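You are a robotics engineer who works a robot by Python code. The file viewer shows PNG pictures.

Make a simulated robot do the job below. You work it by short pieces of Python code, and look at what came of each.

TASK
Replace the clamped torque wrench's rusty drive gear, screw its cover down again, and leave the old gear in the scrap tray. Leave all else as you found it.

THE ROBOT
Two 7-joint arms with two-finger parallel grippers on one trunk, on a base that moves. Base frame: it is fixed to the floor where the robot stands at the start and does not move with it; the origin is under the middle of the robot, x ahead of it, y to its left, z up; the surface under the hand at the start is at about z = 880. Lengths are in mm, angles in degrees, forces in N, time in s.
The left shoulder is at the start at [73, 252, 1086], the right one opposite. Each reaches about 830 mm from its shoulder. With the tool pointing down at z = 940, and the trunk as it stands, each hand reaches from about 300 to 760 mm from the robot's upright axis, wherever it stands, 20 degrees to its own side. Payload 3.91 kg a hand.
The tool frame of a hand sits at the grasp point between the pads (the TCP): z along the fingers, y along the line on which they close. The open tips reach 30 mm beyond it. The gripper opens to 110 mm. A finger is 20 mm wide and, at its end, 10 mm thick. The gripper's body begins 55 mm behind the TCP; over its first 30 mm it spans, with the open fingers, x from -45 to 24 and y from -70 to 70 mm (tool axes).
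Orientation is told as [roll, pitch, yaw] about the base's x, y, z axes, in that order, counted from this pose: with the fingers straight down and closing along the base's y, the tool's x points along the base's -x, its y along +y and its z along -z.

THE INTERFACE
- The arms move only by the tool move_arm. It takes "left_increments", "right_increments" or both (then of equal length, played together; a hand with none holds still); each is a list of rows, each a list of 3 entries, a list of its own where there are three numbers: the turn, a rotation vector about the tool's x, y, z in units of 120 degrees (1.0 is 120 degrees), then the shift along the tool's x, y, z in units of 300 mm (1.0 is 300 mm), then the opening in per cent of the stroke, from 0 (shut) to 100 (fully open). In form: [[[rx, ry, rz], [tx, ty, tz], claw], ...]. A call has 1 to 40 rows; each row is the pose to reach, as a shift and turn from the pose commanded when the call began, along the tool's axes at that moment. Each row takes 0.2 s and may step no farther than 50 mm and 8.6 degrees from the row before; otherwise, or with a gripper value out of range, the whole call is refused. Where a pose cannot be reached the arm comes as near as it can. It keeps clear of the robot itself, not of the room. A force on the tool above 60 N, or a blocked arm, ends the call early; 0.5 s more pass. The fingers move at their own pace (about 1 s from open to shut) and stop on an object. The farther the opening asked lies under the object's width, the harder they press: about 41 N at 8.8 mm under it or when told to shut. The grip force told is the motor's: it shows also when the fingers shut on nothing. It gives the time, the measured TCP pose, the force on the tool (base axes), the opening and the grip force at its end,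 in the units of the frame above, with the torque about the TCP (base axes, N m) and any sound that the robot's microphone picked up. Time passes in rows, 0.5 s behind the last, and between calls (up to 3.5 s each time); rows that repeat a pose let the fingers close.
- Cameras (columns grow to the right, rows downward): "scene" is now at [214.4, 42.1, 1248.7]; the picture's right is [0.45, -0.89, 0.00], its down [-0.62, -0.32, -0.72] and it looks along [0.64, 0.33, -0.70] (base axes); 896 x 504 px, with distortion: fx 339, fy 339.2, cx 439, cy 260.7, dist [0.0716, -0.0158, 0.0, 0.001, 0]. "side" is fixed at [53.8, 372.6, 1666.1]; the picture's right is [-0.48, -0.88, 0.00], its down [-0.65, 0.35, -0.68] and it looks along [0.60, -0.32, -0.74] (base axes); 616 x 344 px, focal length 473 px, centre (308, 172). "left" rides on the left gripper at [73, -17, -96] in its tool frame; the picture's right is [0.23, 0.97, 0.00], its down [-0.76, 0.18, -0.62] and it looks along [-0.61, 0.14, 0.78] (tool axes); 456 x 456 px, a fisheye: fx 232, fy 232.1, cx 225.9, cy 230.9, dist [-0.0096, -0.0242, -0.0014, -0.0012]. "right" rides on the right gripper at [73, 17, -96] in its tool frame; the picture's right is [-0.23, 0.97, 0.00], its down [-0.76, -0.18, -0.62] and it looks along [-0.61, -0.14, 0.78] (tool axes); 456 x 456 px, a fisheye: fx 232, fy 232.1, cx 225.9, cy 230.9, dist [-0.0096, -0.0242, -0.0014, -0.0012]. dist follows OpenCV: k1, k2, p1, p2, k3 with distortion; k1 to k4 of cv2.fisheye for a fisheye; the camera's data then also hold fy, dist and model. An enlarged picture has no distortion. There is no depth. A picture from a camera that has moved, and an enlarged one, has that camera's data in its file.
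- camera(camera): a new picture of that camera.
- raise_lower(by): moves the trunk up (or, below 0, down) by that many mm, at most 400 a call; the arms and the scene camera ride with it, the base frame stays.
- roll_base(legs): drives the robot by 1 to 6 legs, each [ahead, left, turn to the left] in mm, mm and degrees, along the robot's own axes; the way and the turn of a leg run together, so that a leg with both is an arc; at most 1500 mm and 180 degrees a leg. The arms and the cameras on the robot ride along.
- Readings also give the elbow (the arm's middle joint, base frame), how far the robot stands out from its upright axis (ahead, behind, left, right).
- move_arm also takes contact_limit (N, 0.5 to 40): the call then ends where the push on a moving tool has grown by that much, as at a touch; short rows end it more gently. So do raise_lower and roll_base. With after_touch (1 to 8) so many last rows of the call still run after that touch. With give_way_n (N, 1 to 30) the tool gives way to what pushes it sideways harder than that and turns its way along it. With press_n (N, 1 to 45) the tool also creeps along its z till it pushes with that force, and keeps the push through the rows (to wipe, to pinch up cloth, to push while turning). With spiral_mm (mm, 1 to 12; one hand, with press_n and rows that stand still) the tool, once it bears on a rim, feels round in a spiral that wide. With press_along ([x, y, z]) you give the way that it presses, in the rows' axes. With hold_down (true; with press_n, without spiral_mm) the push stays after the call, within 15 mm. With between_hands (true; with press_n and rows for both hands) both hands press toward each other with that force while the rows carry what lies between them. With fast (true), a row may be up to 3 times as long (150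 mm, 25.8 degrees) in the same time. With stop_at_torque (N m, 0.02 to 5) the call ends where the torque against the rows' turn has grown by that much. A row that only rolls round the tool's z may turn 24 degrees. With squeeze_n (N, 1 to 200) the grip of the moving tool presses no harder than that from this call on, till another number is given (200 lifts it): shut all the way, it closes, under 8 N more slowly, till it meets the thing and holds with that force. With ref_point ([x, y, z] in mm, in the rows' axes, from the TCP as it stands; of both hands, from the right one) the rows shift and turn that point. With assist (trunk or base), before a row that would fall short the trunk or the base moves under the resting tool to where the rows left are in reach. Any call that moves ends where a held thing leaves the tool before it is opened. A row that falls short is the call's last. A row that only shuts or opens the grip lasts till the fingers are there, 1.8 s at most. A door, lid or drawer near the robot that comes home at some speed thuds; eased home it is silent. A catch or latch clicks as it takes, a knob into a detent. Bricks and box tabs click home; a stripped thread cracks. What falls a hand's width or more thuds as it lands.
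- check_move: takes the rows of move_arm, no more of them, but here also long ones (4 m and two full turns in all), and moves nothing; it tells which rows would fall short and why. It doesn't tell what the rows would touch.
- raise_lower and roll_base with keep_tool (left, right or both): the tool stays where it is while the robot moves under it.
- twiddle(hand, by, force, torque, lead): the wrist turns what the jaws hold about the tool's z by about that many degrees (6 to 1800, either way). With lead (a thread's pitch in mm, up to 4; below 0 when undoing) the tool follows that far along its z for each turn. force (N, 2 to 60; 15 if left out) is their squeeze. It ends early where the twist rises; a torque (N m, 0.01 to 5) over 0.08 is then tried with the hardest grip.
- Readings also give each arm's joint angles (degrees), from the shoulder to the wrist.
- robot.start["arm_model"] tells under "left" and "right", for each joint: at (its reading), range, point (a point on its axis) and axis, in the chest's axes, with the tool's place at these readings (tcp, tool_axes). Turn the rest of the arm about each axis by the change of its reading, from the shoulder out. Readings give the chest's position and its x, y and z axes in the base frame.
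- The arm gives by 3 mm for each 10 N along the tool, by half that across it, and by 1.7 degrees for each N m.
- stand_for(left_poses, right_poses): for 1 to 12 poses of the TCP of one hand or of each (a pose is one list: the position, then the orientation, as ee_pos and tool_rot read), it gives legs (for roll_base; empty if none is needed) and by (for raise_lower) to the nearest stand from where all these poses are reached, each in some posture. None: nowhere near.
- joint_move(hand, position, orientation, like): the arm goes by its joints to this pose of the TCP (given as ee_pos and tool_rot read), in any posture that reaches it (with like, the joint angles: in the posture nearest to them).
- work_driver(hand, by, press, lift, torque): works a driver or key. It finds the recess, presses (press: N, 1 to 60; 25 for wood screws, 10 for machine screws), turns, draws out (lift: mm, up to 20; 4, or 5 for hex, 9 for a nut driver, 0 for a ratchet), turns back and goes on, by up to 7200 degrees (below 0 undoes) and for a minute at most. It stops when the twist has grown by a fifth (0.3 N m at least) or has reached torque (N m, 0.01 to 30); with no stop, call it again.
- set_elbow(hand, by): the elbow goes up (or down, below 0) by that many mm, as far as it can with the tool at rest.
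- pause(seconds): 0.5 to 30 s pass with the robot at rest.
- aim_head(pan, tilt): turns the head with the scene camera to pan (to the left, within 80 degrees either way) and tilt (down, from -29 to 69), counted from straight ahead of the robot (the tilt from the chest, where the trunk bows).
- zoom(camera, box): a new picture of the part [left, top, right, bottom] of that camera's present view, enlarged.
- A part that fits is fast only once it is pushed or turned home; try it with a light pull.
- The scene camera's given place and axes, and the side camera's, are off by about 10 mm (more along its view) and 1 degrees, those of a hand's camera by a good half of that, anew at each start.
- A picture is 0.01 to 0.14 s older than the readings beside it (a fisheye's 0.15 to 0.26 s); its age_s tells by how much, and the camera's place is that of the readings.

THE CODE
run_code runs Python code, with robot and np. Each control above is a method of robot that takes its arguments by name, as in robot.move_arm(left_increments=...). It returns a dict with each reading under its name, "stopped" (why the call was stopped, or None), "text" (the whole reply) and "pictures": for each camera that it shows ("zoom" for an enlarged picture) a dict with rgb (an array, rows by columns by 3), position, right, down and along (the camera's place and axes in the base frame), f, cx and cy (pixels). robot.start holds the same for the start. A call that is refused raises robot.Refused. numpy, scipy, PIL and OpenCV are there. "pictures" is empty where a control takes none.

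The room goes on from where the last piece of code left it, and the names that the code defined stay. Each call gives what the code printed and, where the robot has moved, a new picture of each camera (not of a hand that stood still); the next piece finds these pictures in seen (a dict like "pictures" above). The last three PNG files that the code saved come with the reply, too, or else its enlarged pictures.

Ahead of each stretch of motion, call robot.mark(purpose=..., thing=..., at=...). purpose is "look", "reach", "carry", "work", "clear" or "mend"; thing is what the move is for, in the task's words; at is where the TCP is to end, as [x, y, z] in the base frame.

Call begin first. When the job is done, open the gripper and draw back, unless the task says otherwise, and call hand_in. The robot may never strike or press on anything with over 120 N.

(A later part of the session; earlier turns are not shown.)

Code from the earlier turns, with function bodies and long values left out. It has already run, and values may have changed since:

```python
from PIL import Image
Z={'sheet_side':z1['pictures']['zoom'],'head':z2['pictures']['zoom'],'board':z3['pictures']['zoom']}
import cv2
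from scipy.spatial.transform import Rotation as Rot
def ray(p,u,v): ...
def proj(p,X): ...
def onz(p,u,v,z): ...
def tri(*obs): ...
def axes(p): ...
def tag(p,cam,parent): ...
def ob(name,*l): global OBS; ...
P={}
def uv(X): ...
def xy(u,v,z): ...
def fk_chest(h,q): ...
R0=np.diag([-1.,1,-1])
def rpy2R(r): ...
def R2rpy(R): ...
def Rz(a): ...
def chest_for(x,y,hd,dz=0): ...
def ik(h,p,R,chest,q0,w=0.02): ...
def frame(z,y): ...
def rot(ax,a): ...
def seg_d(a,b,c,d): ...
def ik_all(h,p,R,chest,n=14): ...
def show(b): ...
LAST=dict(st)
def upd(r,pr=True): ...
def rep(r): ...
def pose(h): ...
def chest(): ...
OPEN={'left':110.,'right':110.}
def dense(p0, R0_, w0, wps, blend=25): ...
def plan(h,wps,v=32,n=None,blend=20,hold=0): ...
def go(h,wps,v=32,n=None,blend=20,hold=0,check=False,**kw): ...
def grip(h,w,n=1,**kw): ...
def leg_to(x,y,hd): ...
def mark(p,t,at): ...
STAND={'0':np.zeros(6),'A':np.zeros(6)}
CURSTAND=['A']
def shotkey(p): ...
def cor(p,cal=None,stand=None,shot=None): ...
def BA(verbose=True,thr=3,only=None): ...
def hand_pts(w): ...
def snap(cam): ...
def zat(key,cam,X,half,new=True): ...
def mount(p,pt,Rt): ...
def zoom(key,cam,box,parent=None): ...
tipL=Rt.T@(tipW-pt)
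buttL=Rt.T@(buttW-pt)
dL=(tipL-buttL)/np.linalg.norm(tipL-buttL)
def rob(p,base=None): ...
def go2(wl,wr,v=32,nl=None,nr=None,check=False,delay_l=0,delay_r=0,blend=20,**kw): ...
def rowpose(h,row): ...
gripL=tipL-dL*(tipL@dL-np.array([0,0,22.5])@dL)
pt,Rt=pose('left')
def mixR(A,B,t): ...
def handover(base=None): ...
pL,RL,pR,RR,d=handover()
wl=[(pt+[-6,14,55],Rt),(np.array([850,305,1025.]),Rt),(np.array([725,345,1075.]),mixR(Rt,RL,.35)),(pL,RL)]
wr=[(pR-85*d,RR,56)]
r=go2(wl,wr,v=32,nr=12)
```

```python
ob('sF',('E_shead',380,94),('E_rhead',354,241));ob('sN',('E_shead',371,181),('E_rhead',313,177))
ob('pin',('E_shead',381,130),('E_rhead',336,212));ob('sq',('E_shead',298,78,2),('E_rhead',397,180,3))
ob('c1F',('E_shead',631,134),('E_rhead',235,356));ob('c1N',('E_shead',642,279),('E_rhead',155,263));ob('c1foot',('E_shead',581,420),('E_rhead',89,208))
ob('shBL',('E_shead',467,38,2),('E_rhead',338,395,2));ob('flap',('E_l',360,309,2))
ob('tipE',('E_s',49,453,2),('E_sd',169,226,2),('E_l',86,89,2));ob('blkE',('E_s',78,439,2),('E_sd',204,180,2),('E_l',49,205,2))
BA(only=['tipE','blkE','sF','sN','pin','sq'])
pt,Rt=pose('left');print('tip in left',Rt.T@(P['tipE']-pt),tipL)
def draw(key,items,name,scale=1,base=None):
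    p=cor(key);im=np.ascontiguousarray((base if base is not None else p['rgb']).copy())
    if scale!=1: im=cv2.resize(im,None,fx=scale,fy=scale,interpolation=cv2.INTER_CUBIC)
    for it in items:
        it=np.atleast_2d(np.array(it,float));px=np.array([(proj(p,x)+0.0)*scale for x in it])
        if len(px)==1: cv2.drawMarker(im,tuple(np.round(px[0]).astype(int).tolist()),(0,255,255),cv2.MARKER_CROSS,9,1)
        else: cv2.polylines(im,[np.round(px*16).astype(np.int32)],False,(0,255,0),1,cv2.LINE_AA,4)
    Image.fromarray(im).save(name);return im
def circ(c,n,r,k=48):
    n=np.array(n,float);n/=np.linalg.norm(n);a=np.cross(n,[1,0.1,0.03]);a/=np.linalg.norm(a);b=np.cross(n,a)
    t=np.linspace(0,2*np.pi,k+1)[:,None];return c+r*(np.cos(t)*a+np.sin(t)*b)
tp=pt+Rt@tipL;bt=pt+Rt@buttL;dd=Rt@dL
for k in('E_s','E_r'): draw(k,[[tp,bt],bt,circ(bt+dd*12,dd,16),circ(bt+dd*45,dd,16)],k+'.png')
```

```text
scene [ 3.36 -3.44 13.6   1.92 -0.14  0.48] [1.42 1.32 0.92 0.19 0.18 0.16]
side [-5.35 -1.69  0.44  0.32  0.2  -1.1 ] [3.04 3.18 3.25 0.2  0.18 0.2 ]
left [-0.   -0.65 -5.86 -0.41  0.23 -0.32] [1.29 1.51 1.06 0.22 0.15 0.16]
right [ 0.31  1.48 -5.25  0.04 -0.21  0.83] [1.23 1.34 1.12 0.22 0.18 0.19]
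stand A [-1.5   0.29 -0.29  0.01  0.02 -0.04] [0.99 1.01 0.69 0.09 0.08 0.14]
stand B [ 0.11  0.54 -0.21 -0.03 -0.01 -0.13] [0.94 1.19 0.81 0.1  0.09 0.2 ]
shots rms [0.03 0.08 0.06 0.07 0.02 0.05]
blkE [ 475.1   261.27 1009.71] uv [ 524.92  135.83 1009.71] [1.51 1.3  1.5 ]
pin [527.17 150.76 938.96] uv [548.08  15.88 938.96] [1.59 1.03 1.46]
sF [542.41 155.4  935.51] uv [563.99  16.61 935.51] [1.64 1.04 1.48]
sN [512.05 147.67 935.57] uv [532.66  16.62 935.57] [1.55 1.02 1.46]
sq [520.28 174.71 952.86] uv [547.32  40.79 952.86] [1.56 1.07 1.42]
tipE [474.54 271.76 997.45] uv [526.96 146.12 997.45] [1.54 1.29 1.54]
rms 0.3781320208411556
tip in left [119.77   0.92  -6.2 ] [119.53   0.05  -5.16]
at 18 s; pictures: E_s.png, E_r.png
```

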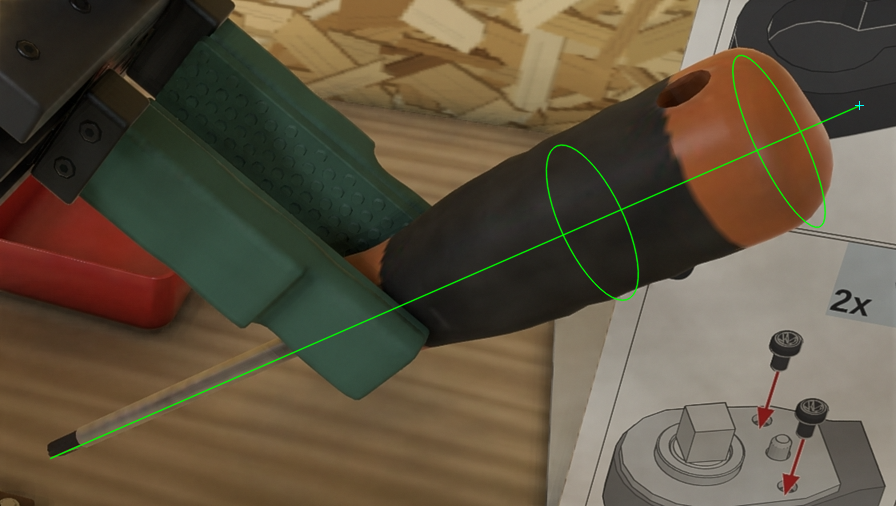

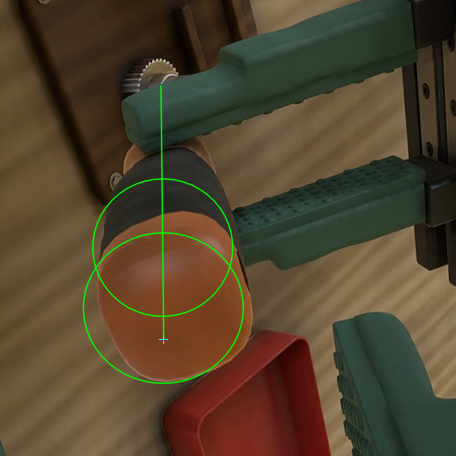

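```python
c1,e=tri((cor('E_s'),702,167),(cor('E_r'),173,277));print(c1,e)
dd=P['tipE']-c1;print(np.linalg.norm(dd));dd/=np.linalg.norm(dd)
o,dr=ray(cor('E_s'),812,118);A=np.array([dd,-dr]).T;s=np.linalg.lstsq(A,o-c1,rcond=None)[0];bt=c1+dd*s[0];print('butt',bt,'len',np.linalg.norm(P['tipE']-bt),dd)
def sq_sec(c,n,y,a,b,pw=3.2):
    y=y-n*(y@n);y/=np.linalg.norm(y);x=np.cross(y,n);t=np.linspace(0,2*np.pi,65)[:,None]
    return c+a*np.sign(np.cos(t))*np.abs(np.cos(t))**(2/pw)*y+b*np.sign(np.sin(t))*np.abs(np.sin(t))**(2/pw)*x
for k in('E_s','E_r'): draw(k,[[P['tipE'],bt],bt,sq_sec(c1,dd,Rt[:,1],15.5,15.5),sq_sec(bt+dd*8,dd,Rt[:,1],15.5,15.5),sq_sec(bt+dd*50,dd,Rt[:,1],15.5,15.5)],k+'.png')
pr_,Rr_=pose('right');print('butt in right',Rr_.T@(bt-pr_),'dir',Rr_.T@dd, 'mount',mount(Z['E_r'],pr_,Rr_)[0],mount(Z['E_l'],pt,Rt)[0])
print('left TCP along axis from butt',(pt+Rt@[0,0,25]-bt)@dd)
```

```text
[ 487.61  140.4  1131.48] [0.3 0.3]
188.1241464101724
butt [ 488.84  128.05 1144.08] len 205.80347791786417 [-0.07  0.7  -0.71]
butt in right [ 2.61  1.69 65.32] dir [-0.02 -0.01  1.  ] mount [ 73.35  16.37 -93.32] [ 73.34 -15.96 -96.75]
left TCP along axis from butt 82.03783380523689
at 18 s; pictures: E_s.png, E_r.png
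```

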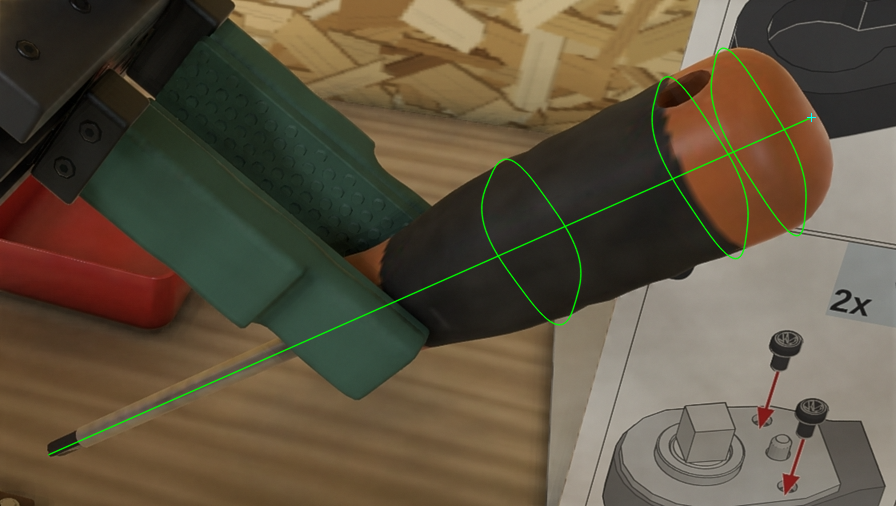

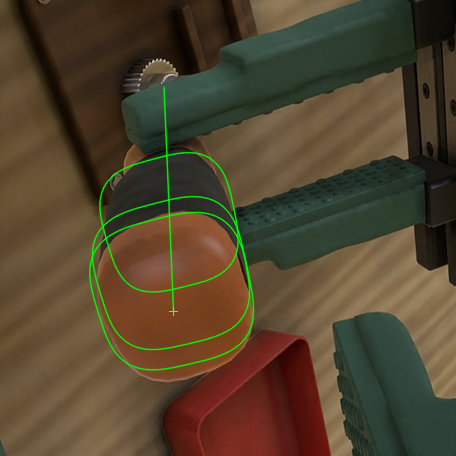

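```python
RRg=frame(dd,np.cross(dd,-Rt[:,1]));print(Rr_.T@RRg)
assert (Rr_.T@RRg)[1,1]>0.9
pRg=bt+dd*28
mark('reach','screwdriver',pRg)
go('right',[(pRg-dd*62,RRg,52),(pRg,RRg,46)],v=24,blend=10)
pr_,Rr_=pose('right');print('butt in right',Rr_.T@(bt-pr_),'tip',Rr_.T@(P['tipE']-pr_))
zat('F_r','right',pr_+Rr_@[0,0,10],85);zat('F_s','scene',pr_+Rr_@[0,0,20],70);
```

```text
[[ 1.    0.   -0.02]
 [-0.    1.   -0.01]
 [ 0.02  0.01  1.  ]]
t 19.6 stopped: None
  left [482.0, 206.3, 1097.2] uv [ 518.02   80.85 1097.2 ] [0.0, -59.5, -82.9] F [0.4, 0.2, -0.6] T [0.02, 0.04, -0.03] w 26.3 40.8 q [120.3, 54.5, -68.7, 118.9, 125.5, -53.9, -28.3]
  right [485.4, 147.4, 1122.7] uv [ 506.77   22.94 1122.7 ] [44.5, -0.7, 6.7] F [-0.2, 0.7, -0.1] T [0.0, -0.01, 0.01] w 46.3 0.0 q [123.7, 25.5, -61.8, 108.3, -75.3, 72.4, -93.5]
  > right joints allow a turn about the tool's z of: [300.0, -80.0]
butt in right [ -1.42   0.98 -28.99] tip [ -2.2    1.18 176.82]
at 20 s; pictures: scene, right, side, 078_zoom.png, 080_zoom.png
```

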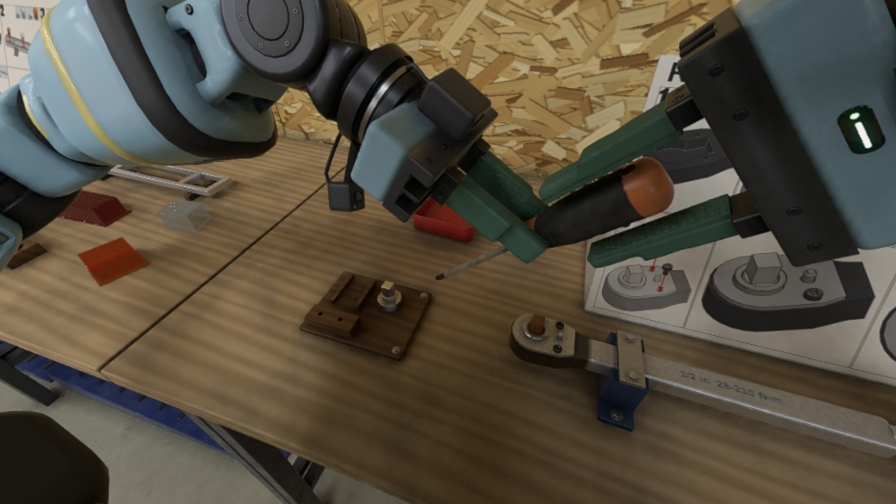

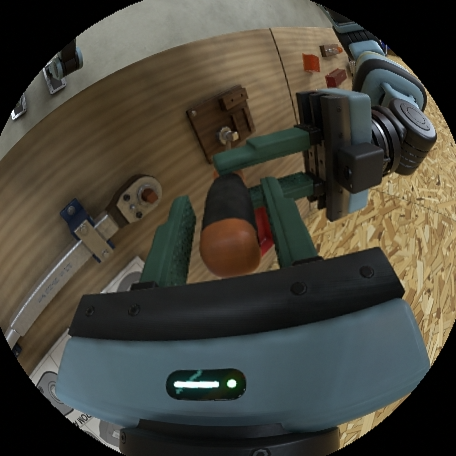

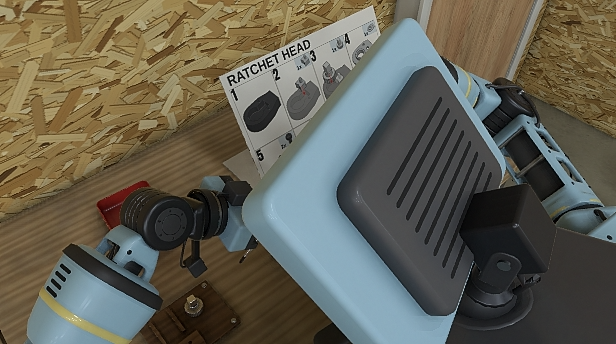

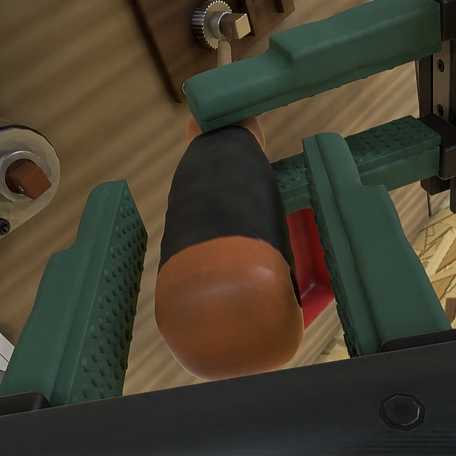

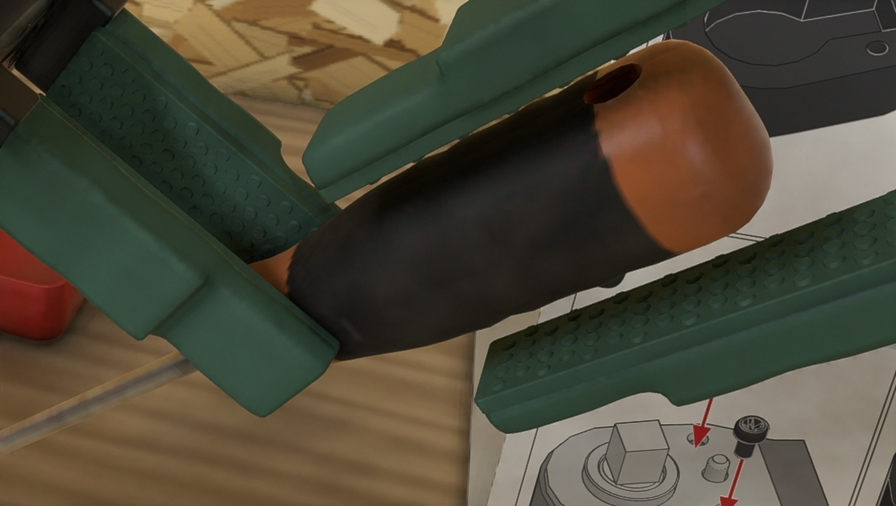

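```python
def fing(pt,Rt,w):
    out=[]
    for s in(-1,1):
        a=s*(w/2+1);out.append([pt+Rt@[x,a,z] for x,z in[(10,-40),(10,30),(-10,30),(-10,-40)]])
    return out
for k in('F_s','F_r'): draw(k,[[P['tipE'],bt],bt,sq_sec(c1,dd,Rt[:,1],15,15)]+fing(pr_,Rr_,46.3),k+'.png')
print(mount(Z['F_r'],pr_,Rr_)[0])
for n,a,b in[('-y finger +x corner',(476,400),(124,180)),('-y finger -x corner',(491,344),(147,233)),('+y finger +x',(329,203),(303,139))]:
    X,e=tri((cor('F_s'),*a),(cor('F_r'),*b));print(n,Rr_.T@(X-pr_),e)
```

```text
[ 73.82  15.12 -94.37]
-y finger +x corner [ 10.57 -24.24  28.78] [0.41 0.41]
-y finger -x corner [ -7.   -23.91  28.73] [0.28 0.28]
+y finger +x [10.45 23.25 28.95] [0.49 0.49]
at 20 s; pictures: F_s.png, F_r.png
```

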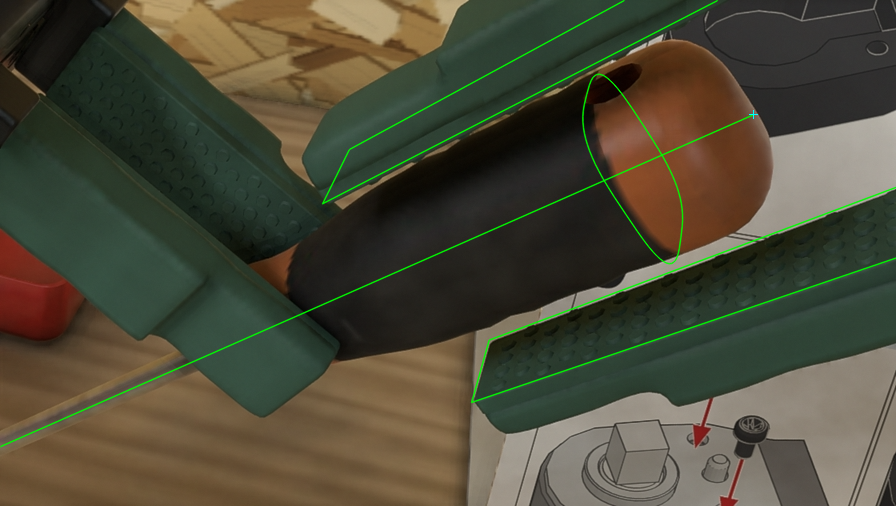

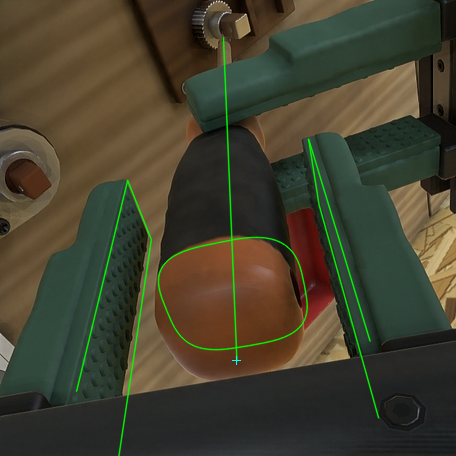

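```python
SHPRI=np.array([.7,.7,.7,.1,.1,.1])
def rel(h,steps,**kw):
    # steps: (shift mm in tool axes, opening mm[, rotvec deg])
    rows=[[(np.array(s[2] if len(s)>2 else [0,0,0],float)/120).tolist(),(np.array(s[0],float)/300).tolist(),float(min(100,s[1]/1.1))] for s in steps]
    r=robot.move_arm(**{h+'_increments':rows},**kw);OPEN[h]=steps[-1][1];return upd(r)
mark('reach','screwdriver',pr_+Rr_@[-2.2,.5,0])
rel('right',[([-2.2,.5,0],37),([-2.2,.5,0],0),([-2.2,.5,0],0)])
HL=pose('left');HR=pose('right')
```

```text
t 20.5 stopped: None
  left [482.4, 207.3, 1096.8] uv [ 518.66   81.72 1096.8 ] [-0.1, -59.4, -82.7] F [2.9, -0.4, -1.2] T [0.1, 0.07, 0.06] w 26.3 41.6 q [120.3, 54.5, -68.8, 118.9, 125.4, -53.9, -28.1]
  right [485.9, 149.1, 1122.3] uv [ 507.67   24.46 1122.3 ] [44.7, -0.7, 6.8] F [-2.1, -0.6, 1.0] T [0.04, 0.01, 0.08] w 28.8 41.5 q [123.7, 25.2, -61.7, 107.8, -75.2, 72.4, -94.0]
  > right joints allow a turn about the tool's z of: [300.0, -80.0]
at 21 s; pictures: scene, right, side
```

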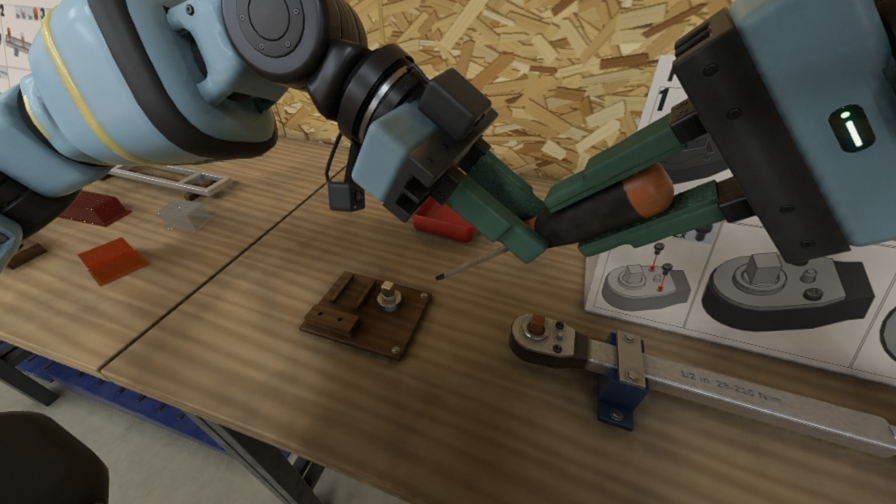

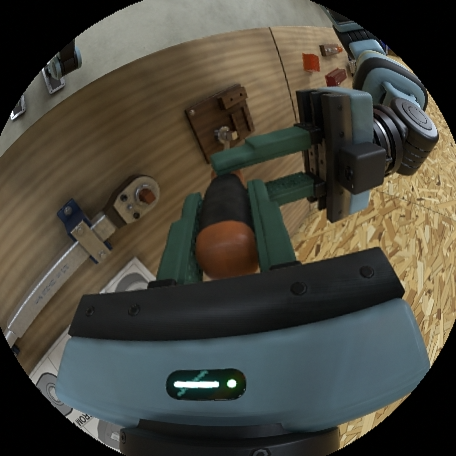

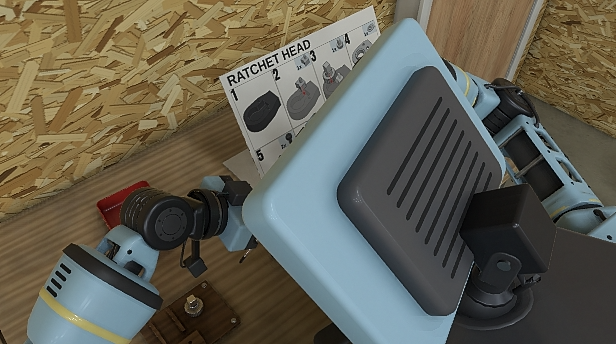

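```python
tipR=np.array([0.,0.3,176.8])
pt,Rt=pose('left');pr_,Rr_=pose('right')
RW=rpy2R([0,0,14.3]);WAIT=xy(535,215,1005)
RD=rpy2R([0,0,-75.7])
def drv_pose(tip,R=None):
    R=RD if R is None else R
    return np.array(tip)-R@tipR,R
pD,_=drv_pose(P['sN']+[0,0,12])
wl=[(pt-Rt[:,2]*45,Rt,50),(pt-Rt[:,2]*60+[0,70,10],mixR(Rt,RW,.15),45),(xy(535,235,1070),mixR(Rt,RW,.7),30),(WAIT,RW,18)]
wr=[(pD+[0,0,38],mixR(Rr_,RD,.9)),(pD+[0,0,25],RD),(pD,RD)]
L=plan('left',wl,32);Rr=plan('right',wr,32,blend=10)
L=[[[0,0,0],[0,0,0],40/1.1],[[0,0,0],[0,0,0],46/1.1]]+[[a,b,max(c,46/1.1) if i<6 else c] for i,(a,b,c) in enumerate(L)]
Rr=[[[0,0,0],[0,0,0],0]]*6+Rr
n=max(len(L),len(Rr));L+=[L[-1]]*(n-len(L));Rr+=[Rr[-1]]*(n-len(Rr))
print(n,robot.check_move(left_increments=L,right_increments=Rr)['text'])
for l,r_ in list(zip(L,Rr))[::2]:
    p,R=rowpose('left',l);p2,R2=rowpose('right',r_);t=p2+R2@tipR
    hl=np.vstack([hand_pts(l[2]*1.1),[[-45,0,-70],[0,0,-190]]])@R.T+p;hr=np.vstack([hand_pts(29),[[0,0,z] for z in range(30,180,10)],[[-45,0,-70],[0,0,-190]]])@R2.T+p2
    print(uv(p).round(0),round(l[2]*1.1),'tip',uv(t).round(0),'gap %.0f'%np.linalg.norm(hl[:,None]-hr[None],axis=2).min())
```

```text
24 every row is in reach
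[ 519.   82. 1097.] 40 tip [525. 148. 997.] gap 27
[ 519.   88. 1101.] 46 tip [525. 148. 997.] gap 30
[ 527.  137. 1123.] 49 tip [525. 148. 997.] gap 47
[ 541.  194. 1135.] 46 tip [527. 146. 996.] gap 98
[ 541.  208. 1124.] 42 tip [539. 133. 992.] gap 108
[ 539.  215. 1110.] 39 tip [549. 116. 988.] gap 111
[ 538.  222. 1096.] 36 tip [555.  98. 985.] gap 121
[ 536.  229. 1082.] 33 tip [557.  79. 983.] gap 135
[ 535.  234. 1067.] 29 tip [556.  60. 982.] gap 140
[ 535.  226. 1042.] 25 tip [551.  42. 983.] gap 132
[ 535.  219. 1017.] 20 tip [542.  26. 984.] gap 125
[ 535.  215. 1005.] 18 tip [533.  17. 955.] gap 102
at 21 s; pictures: scene, side
```

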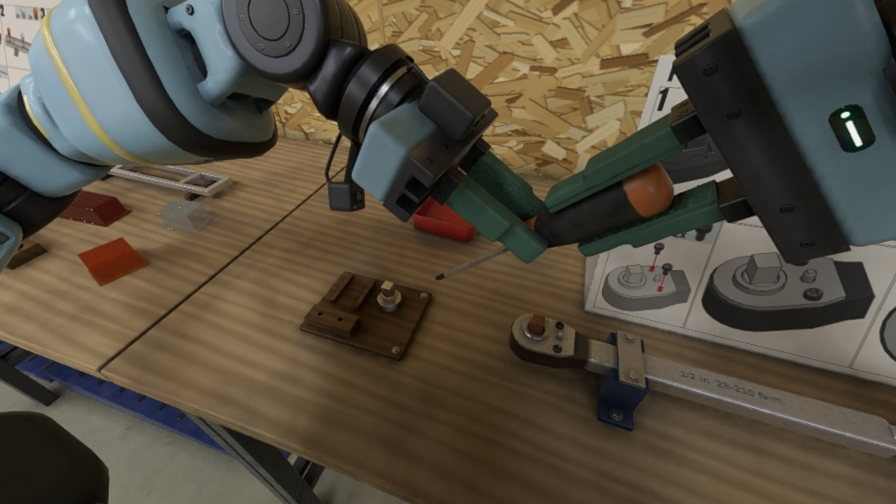

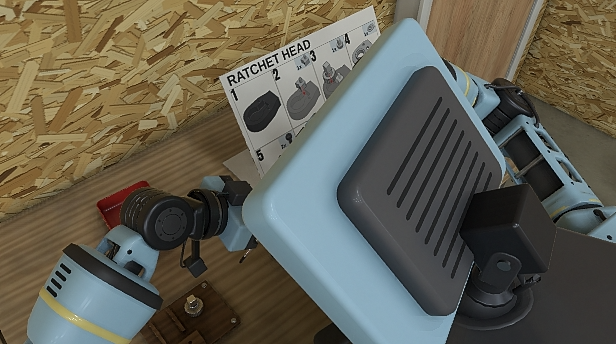

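```python
L=L[1:];Rr=Rr[1:]
mark('carry','screwdriver',pD)
r=upd(robot.move_arm(left_increments=L,right_increments=Rr));OPEN['left']=18;OPEN['right']=0
print(LAST['left_elbow'],LAST['right_elbow'])
zat('G_s','scene',P['sN']+[0,0,8],42);zat('G_r','right',P['sN']+[0,0,8],38);zat('G_l','left',P['sN']+[0,0,8],38);
```

```text
t 25.7 stopped: None
  left [465.5, 338.4, 1003.5] uv [ 534.66  212.94 1003.5 ] [0.1, 0.2, 14.2] F [-0.5, -0.2, 0.7] T [-0.01, 0.02, 0.02] w 18.8 0.1 q [137.6, 51.7, -90.0, 118.6, 105.7, -96.6, 75.3]
  right [512.3, 145.7, 1125.5] uv [ 532.41   14.65 1125.5 ] [-0.1, -0.2, -75.8] F [-0.9, 0.0, -1.7] T [-0.04, -0.01, 0.02] w 28.8 41.1 q [147.2, 6.1, -83.8, 79.8, -65.3, 103.0, -19.6]
  > left joints allow a turn about the tool's z of: [250.0, -100.0]
  > right joints allow a turn about the tool's z of: [200.0, -150.0]
[293.7, 592.6, 1150.4] [458.8, -146.2, 1235.2]
at 26 s; pictures: scene, right, left, side, 088_zoom.png, 090_zoom.png, 092_zoom.png
```

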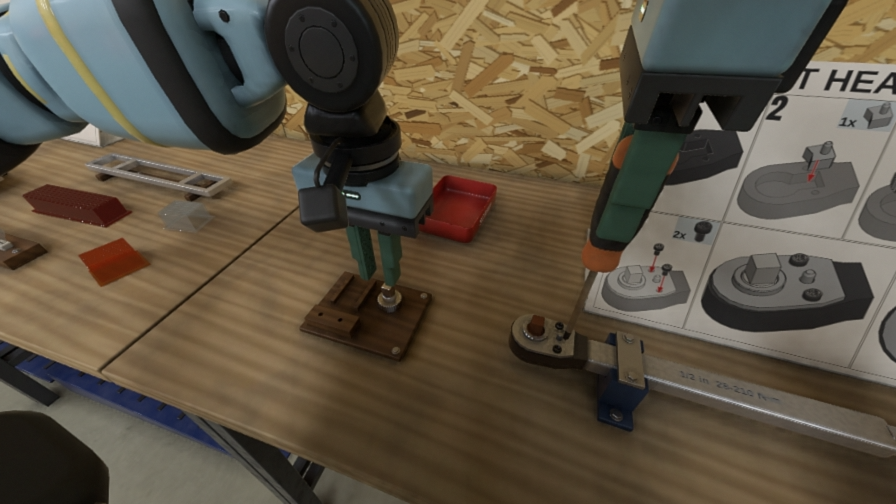

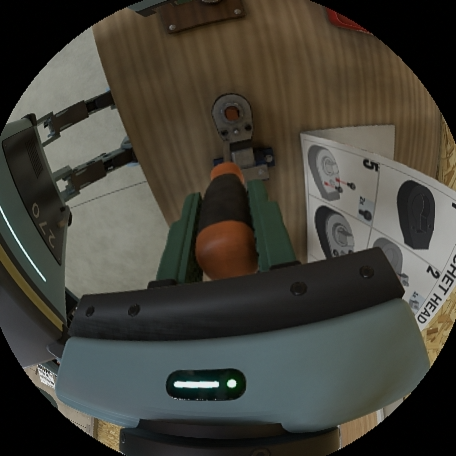

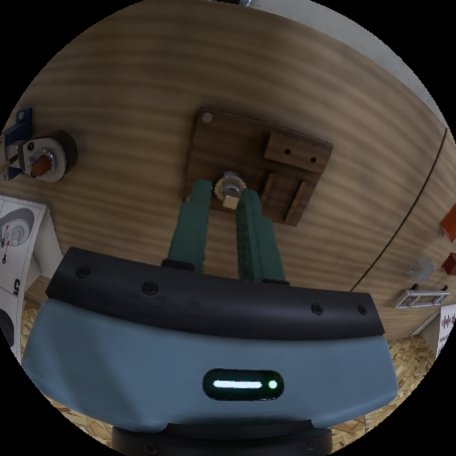

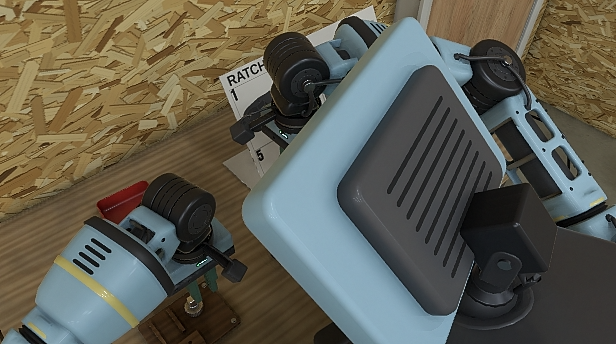

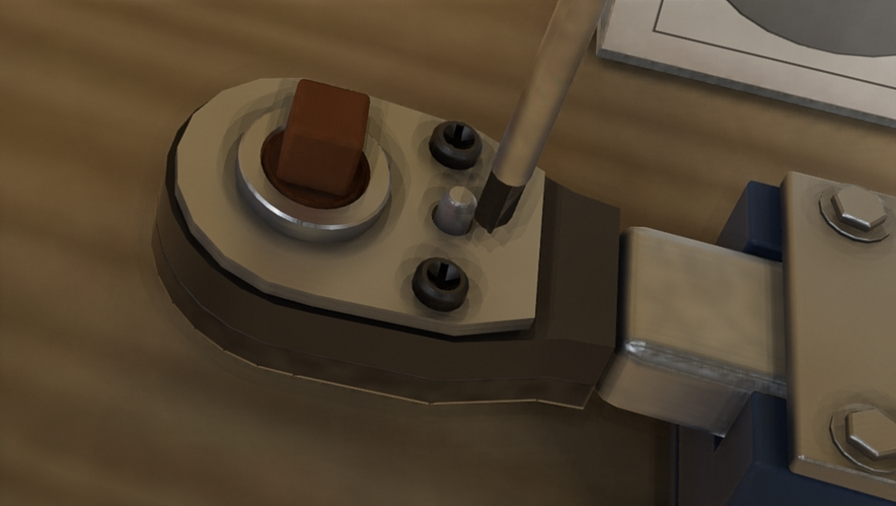

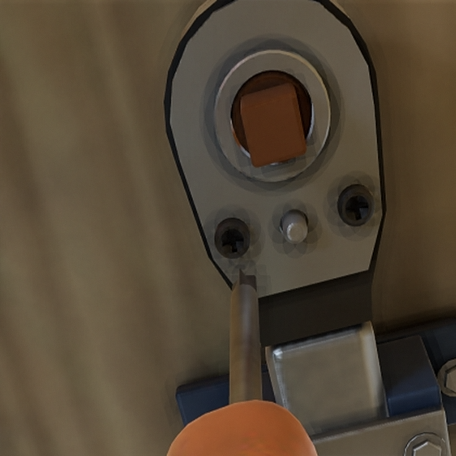

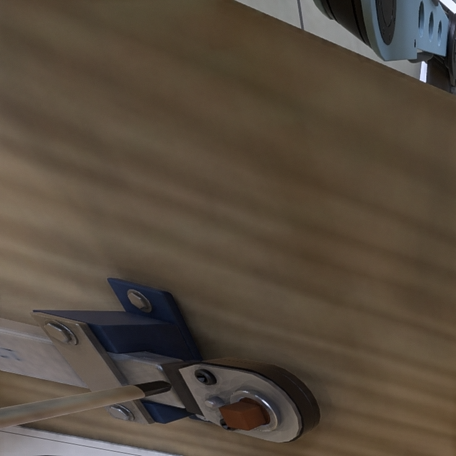

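```python
def up(key,c,half,name,s=4,gain=1.6):
    im=Z[key]['rgb'];x0=int(max(0,c[0]-half));y0=int(max(0,c[1]-half));cr=im[y0:y0+2*half,x0:x0+2*half]
    cr=np.clip(255*(cr/255.)**(1/gain),0,255).astype(np.uint8)
    cr=cv2.resize(cr,None,fx=s,fy=s,interpolation=cv2.INTER_CUBIC)
    for x in range((x0//20+1)*20,x0+2*half,20):
        X=int((x-x0+.5)*s);cv2.line(cr,(X,0),(X,8),(255,255,0),1);cv2.putText(cr,str(x),(X-12,20),0,.35,(255,255,0),1)
    for y in range((y0//20+1)*20,y0+2*half,20):
        Y=int((y-y0+.5)*s);cv2.line(cr,(0,Y),(8,Y),(255,255,0),1);cv2.putText(cr,str(y),(10,Y+4),0,.35,(255,255,0),1)
    Image.fromarray(cr).save(name);print(name,'origin',x0,y0,'scale',s)
zoom('G_lb','left',[185,100,335,235]);zoom('G_lg','left',[192,152,268,228]);zoom('G_sb','scene',[290,262,460,365])
up('G_r',(280,230),100,'a.png');
```

```text
a.png origin 180 130 scale 4
at 26 s; pictures: a.png
```

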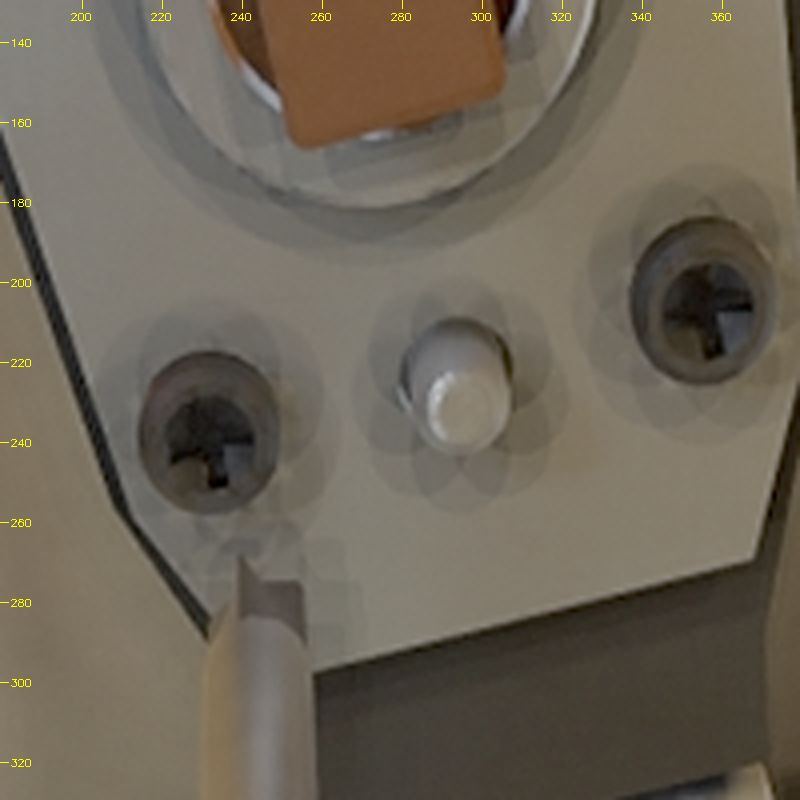

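```python
for k in('G_lb','G_lg','G_sb'):
    im=Z[k]['rgb'];im=np.clip(255*(im/255.)**(1/1.4),0,255).astype(np.uint8)
    if k!='G_sb': im=cv2.resize(im,None,fx=2,fy=2,interpolation=cv2.INTER_CUBIC)
    Image.fromarray(im).save(k+'.png')
```

```text
at 26 s; pictures: G_lb.png, G_lg.png, G_sb.png
```

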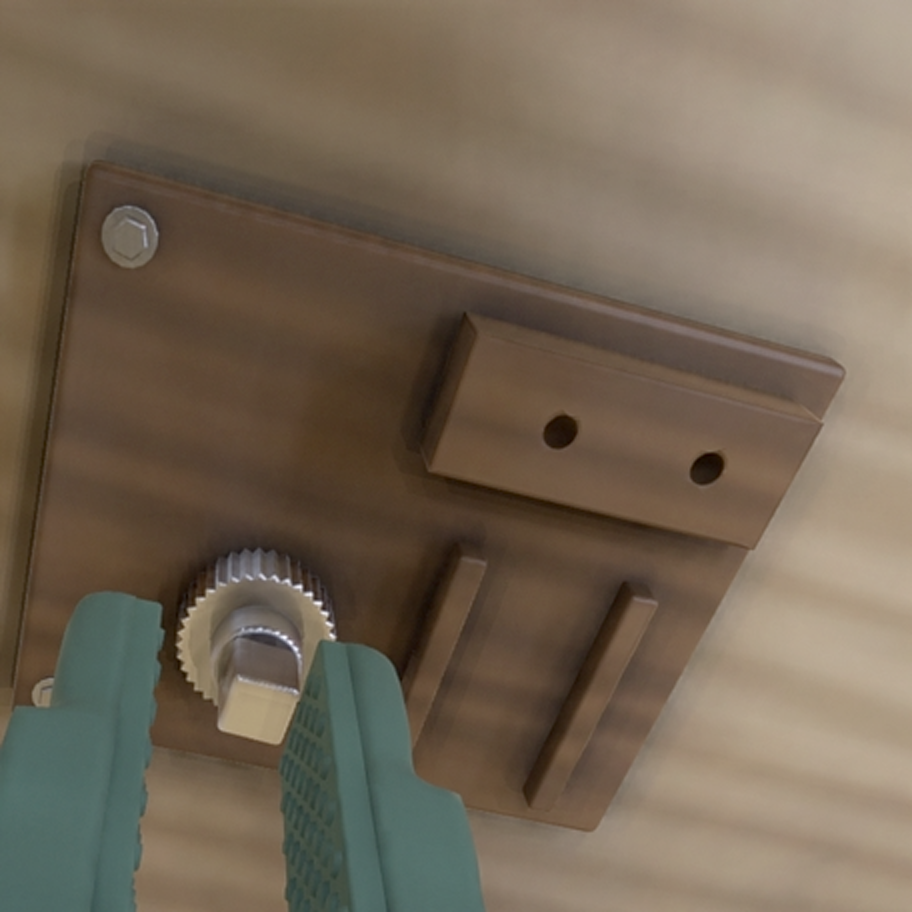

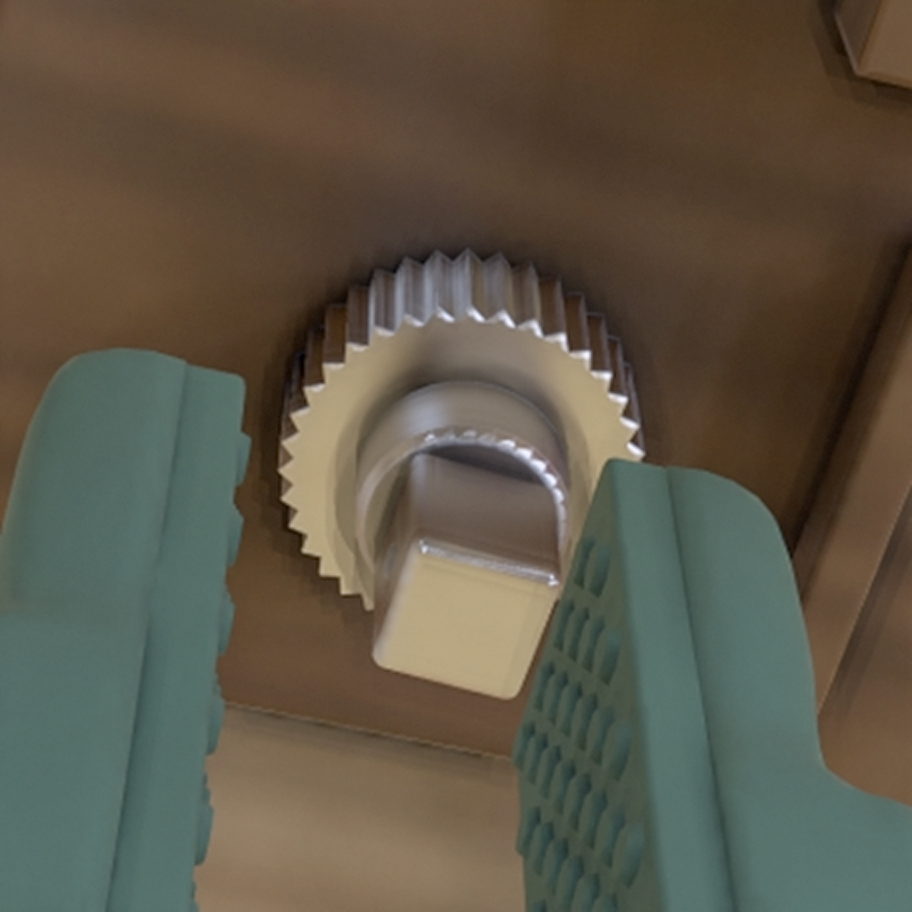

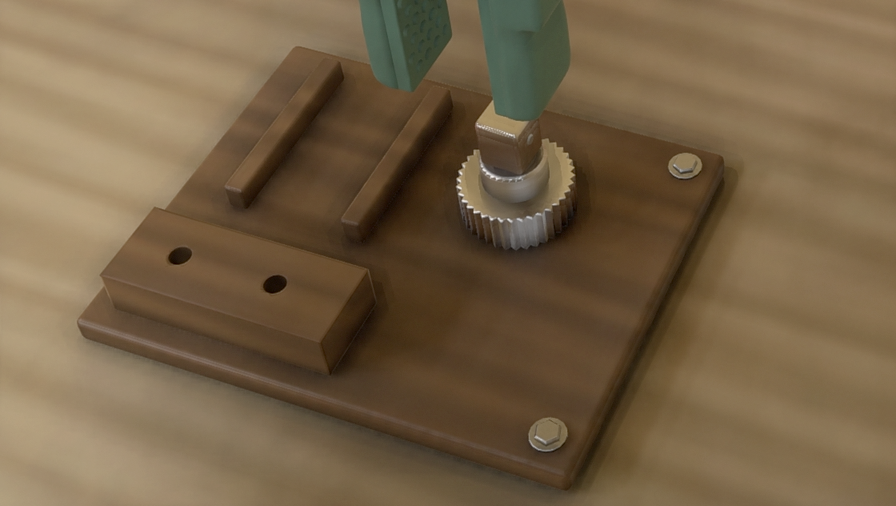

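```python
ob('sN',('G_s',443,275,2),('G_r',232,240),('G_l',203,377));ob('sF',('G_s',458,136,2),('G_r',356.5,207))
ob('pin',('G_s',460,196,2),('G_r',294.5,230),('G_l',209,403));ob('c1F',('G_s',859,204,2),('G_l',119,412));ob('c1N',('G_l',58,332),('G_s',875,431,2));ob('c1foot',('G_l',137,299))
ob('tipG',('G_s',489,233,2),('G_r',243,270,3),('G_l',171,386,2));ob('blkG',('G_s',509,178,2),('G_l',139,390,2))
ob('h1',('G_lb',280,215.7),('G_sb',275,284));ob('h2',('G_lb',353.3,234),('G_sb',180,256));ob('b1',('G_lb',65,119),('G_sb',547,432));ob('b2',('G_sb',685,163))
ob('gtop',('G_lg',233,310,2.5),('G_sb',508,117,3))
ob('r1n',('G_lb',236,281),('G_sb',350,222),('A_board',386,259,2));ob('r2n',('G_lb',322.5,300),('G_sb',233,189),('A_board',246,259,2))
ob('r2f',('G_lb',272,404),('G_sb',330,59),('A_board',356,64,2));ob('r1f',('G_sb',441,87),('A_board',483,64,2))
BA(only=['tipG','blkG','sF','sN','pin','sq','h1','h2','gtop','r1n','r2n','r1f','r2f'])
pr_,Rr_=pose('right');print('tip in right',Rr_.T@(P['tipG']-pr_),'tip - screw',P['tipG']-P['sN'],uv(P['tipG']-P['sN']))
```

```text
scene [ 3.77 -3.68 13.54  1.86 -0.16  0.49] [1.21 1.3  0.97 0.18 0.16 0.14]
side [-4.74 -1.75  1.74  0.32  0.19 -1.14] [2.88 3.05 3.07 0.19 0.17 0.2 ]
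left [-0.28 -0.29 -5.19 -0.33  0.21 -0.39] [0.94 1.35 0.85 0.2  0.15 0.15]
right [ 0.11  1.81 -5.29  0.06 -0.25  0.85] [1.09 1.19 1.03 0.21 0.17 0.17]
stand A [-1.75  0.04 -0.33  0.01  0.01 -0.04] [0.95 0.96 0.74 0.09 0.08 0.12]
stand B [-0.07 -0.05  0.11 -0.01  0.   -0.04] [0.87 0.87 0.66 0.08 0.09 0.12]
shots rms [0.12 0.27 0.23 0.03 0.02 0.03]
blkG [513.43 143.6  965.37] uv [532.99  12.34 965.37] [1.18 0.91 1.33]
gtop [493.17 360.15 922.5 ] uv [566.85 227.18 922.5 ] [1.28 1.17 1.42]
h1 [429.9 386.3 901.6] uv [512.   268.15 901.6 ] [1.28 1.24 1.49]
h2 [422.94 413.21 901.66] uv [511.9  295.94 901.66] [1.33 1.32 1.54]
pin [527.   150.26 939.21] uv [547.78  15.44 939.21] [0.99 0.86 1.19]
r1f [510.69 403.34 893.64] uv [594.49 264.7  893.64] [1.89 2.28 2.85]
r1n [458.75 389.42 894.86] uv [540.72 264.05 894.86] [1.43 1.63 2.14]
r2f [501.75 439.18 892.99] uv [594.68 301.65 892.99] [1.82 2.28 2.68]
r2n [449.72 424.26 894.83] uv [540.58 300.04 894.83] [1.49 1.92 2.33]
sF [542.07 154.88 936.01] uv [563.53  16.2  936.01] [1.01 0.87 1.23]
sN [511.92 147.2  935.91] uv [532.42  16.2  935.91] [0.97 0.85 1.18]
sq [520.05 174.16 953.16] uv [546.96  40.31 953.16] [1.04 0.91 1.23]
tipG [514.48 143.32 949.11] uv [533.94  11.8  949.11] [1.1  0.9  1.35]
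rms 0.3951344859010752
tip in right [ -2.23   1.84 176.4 ] tip - screw [ 2.56 -3.88 13.2 ] [ 1.53 -4.39 13.2 ]
at 26 s; pictures: none, as the robot has not moved
```

```python
def shift(h,dw,n=3,w=None,**kw):
    p,R=pose(h);dl=R.T@np.array(dw,float);w=OPEN[h] if w is None else w
    f=[(1-np.cos(np.pi*(i+1)/n))/2 for i in range(n)] if n>2 else [(i+1)/n for i in range(n)]
    return rel(h,[(dl*a,w) for a in f],**kw)
tipR=Rr_.T@(P['tipG']-pr_)
mark('reach','near cover screw',pr_+P['sN']+[0,0,5]-P['tipG'])
shift('right',P['sN']+[0,0,5]-P['tipG'])
zat('H_s','scene',P['sN']+[0,0,8],42);zat('H_r','right',P['sN']+[0,0,8],38);zat('H_l','left',P['sN']+[0,0,8],38);
for k in('H_s','H_r','H_l'): draw(k,[P['sN'],P['sN']+[0,0,5]],k+'.png',scale=1 if k=='H_s' else 2)
```

```text
t 26.8 stopped: None
  left [465.5, 338.5, 1003.6] uv [ 534.69  213.03 1003.6 ] [0.1, 0.2, 14.2] F [0.0, 0.3, 0.6] T [-0.01, -0.01, 0.01] w 18.8 0.0 q [137.6, 51.7, -90.0, 118.6, 105.7, -96.6, 75.2]
  right [511.2, 148.8, 1117.4] uv [ 532.11   17.92 1117.4 ] [0.0, -0.2, -75.7] F [-0.5, -0.7, -1.7] T [-0.01, -0.03, 0.02] w 28.8 41.2 q [146.5, 5.9, -84.1, 80.7, -65.7, 102.0, -18.8]
  > right joints allow a turn about the tool's z of: [200.0, -150.0]
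at 27 s; pictures: scene, right, side, H_s.png, H_r.png, H_l.png
```

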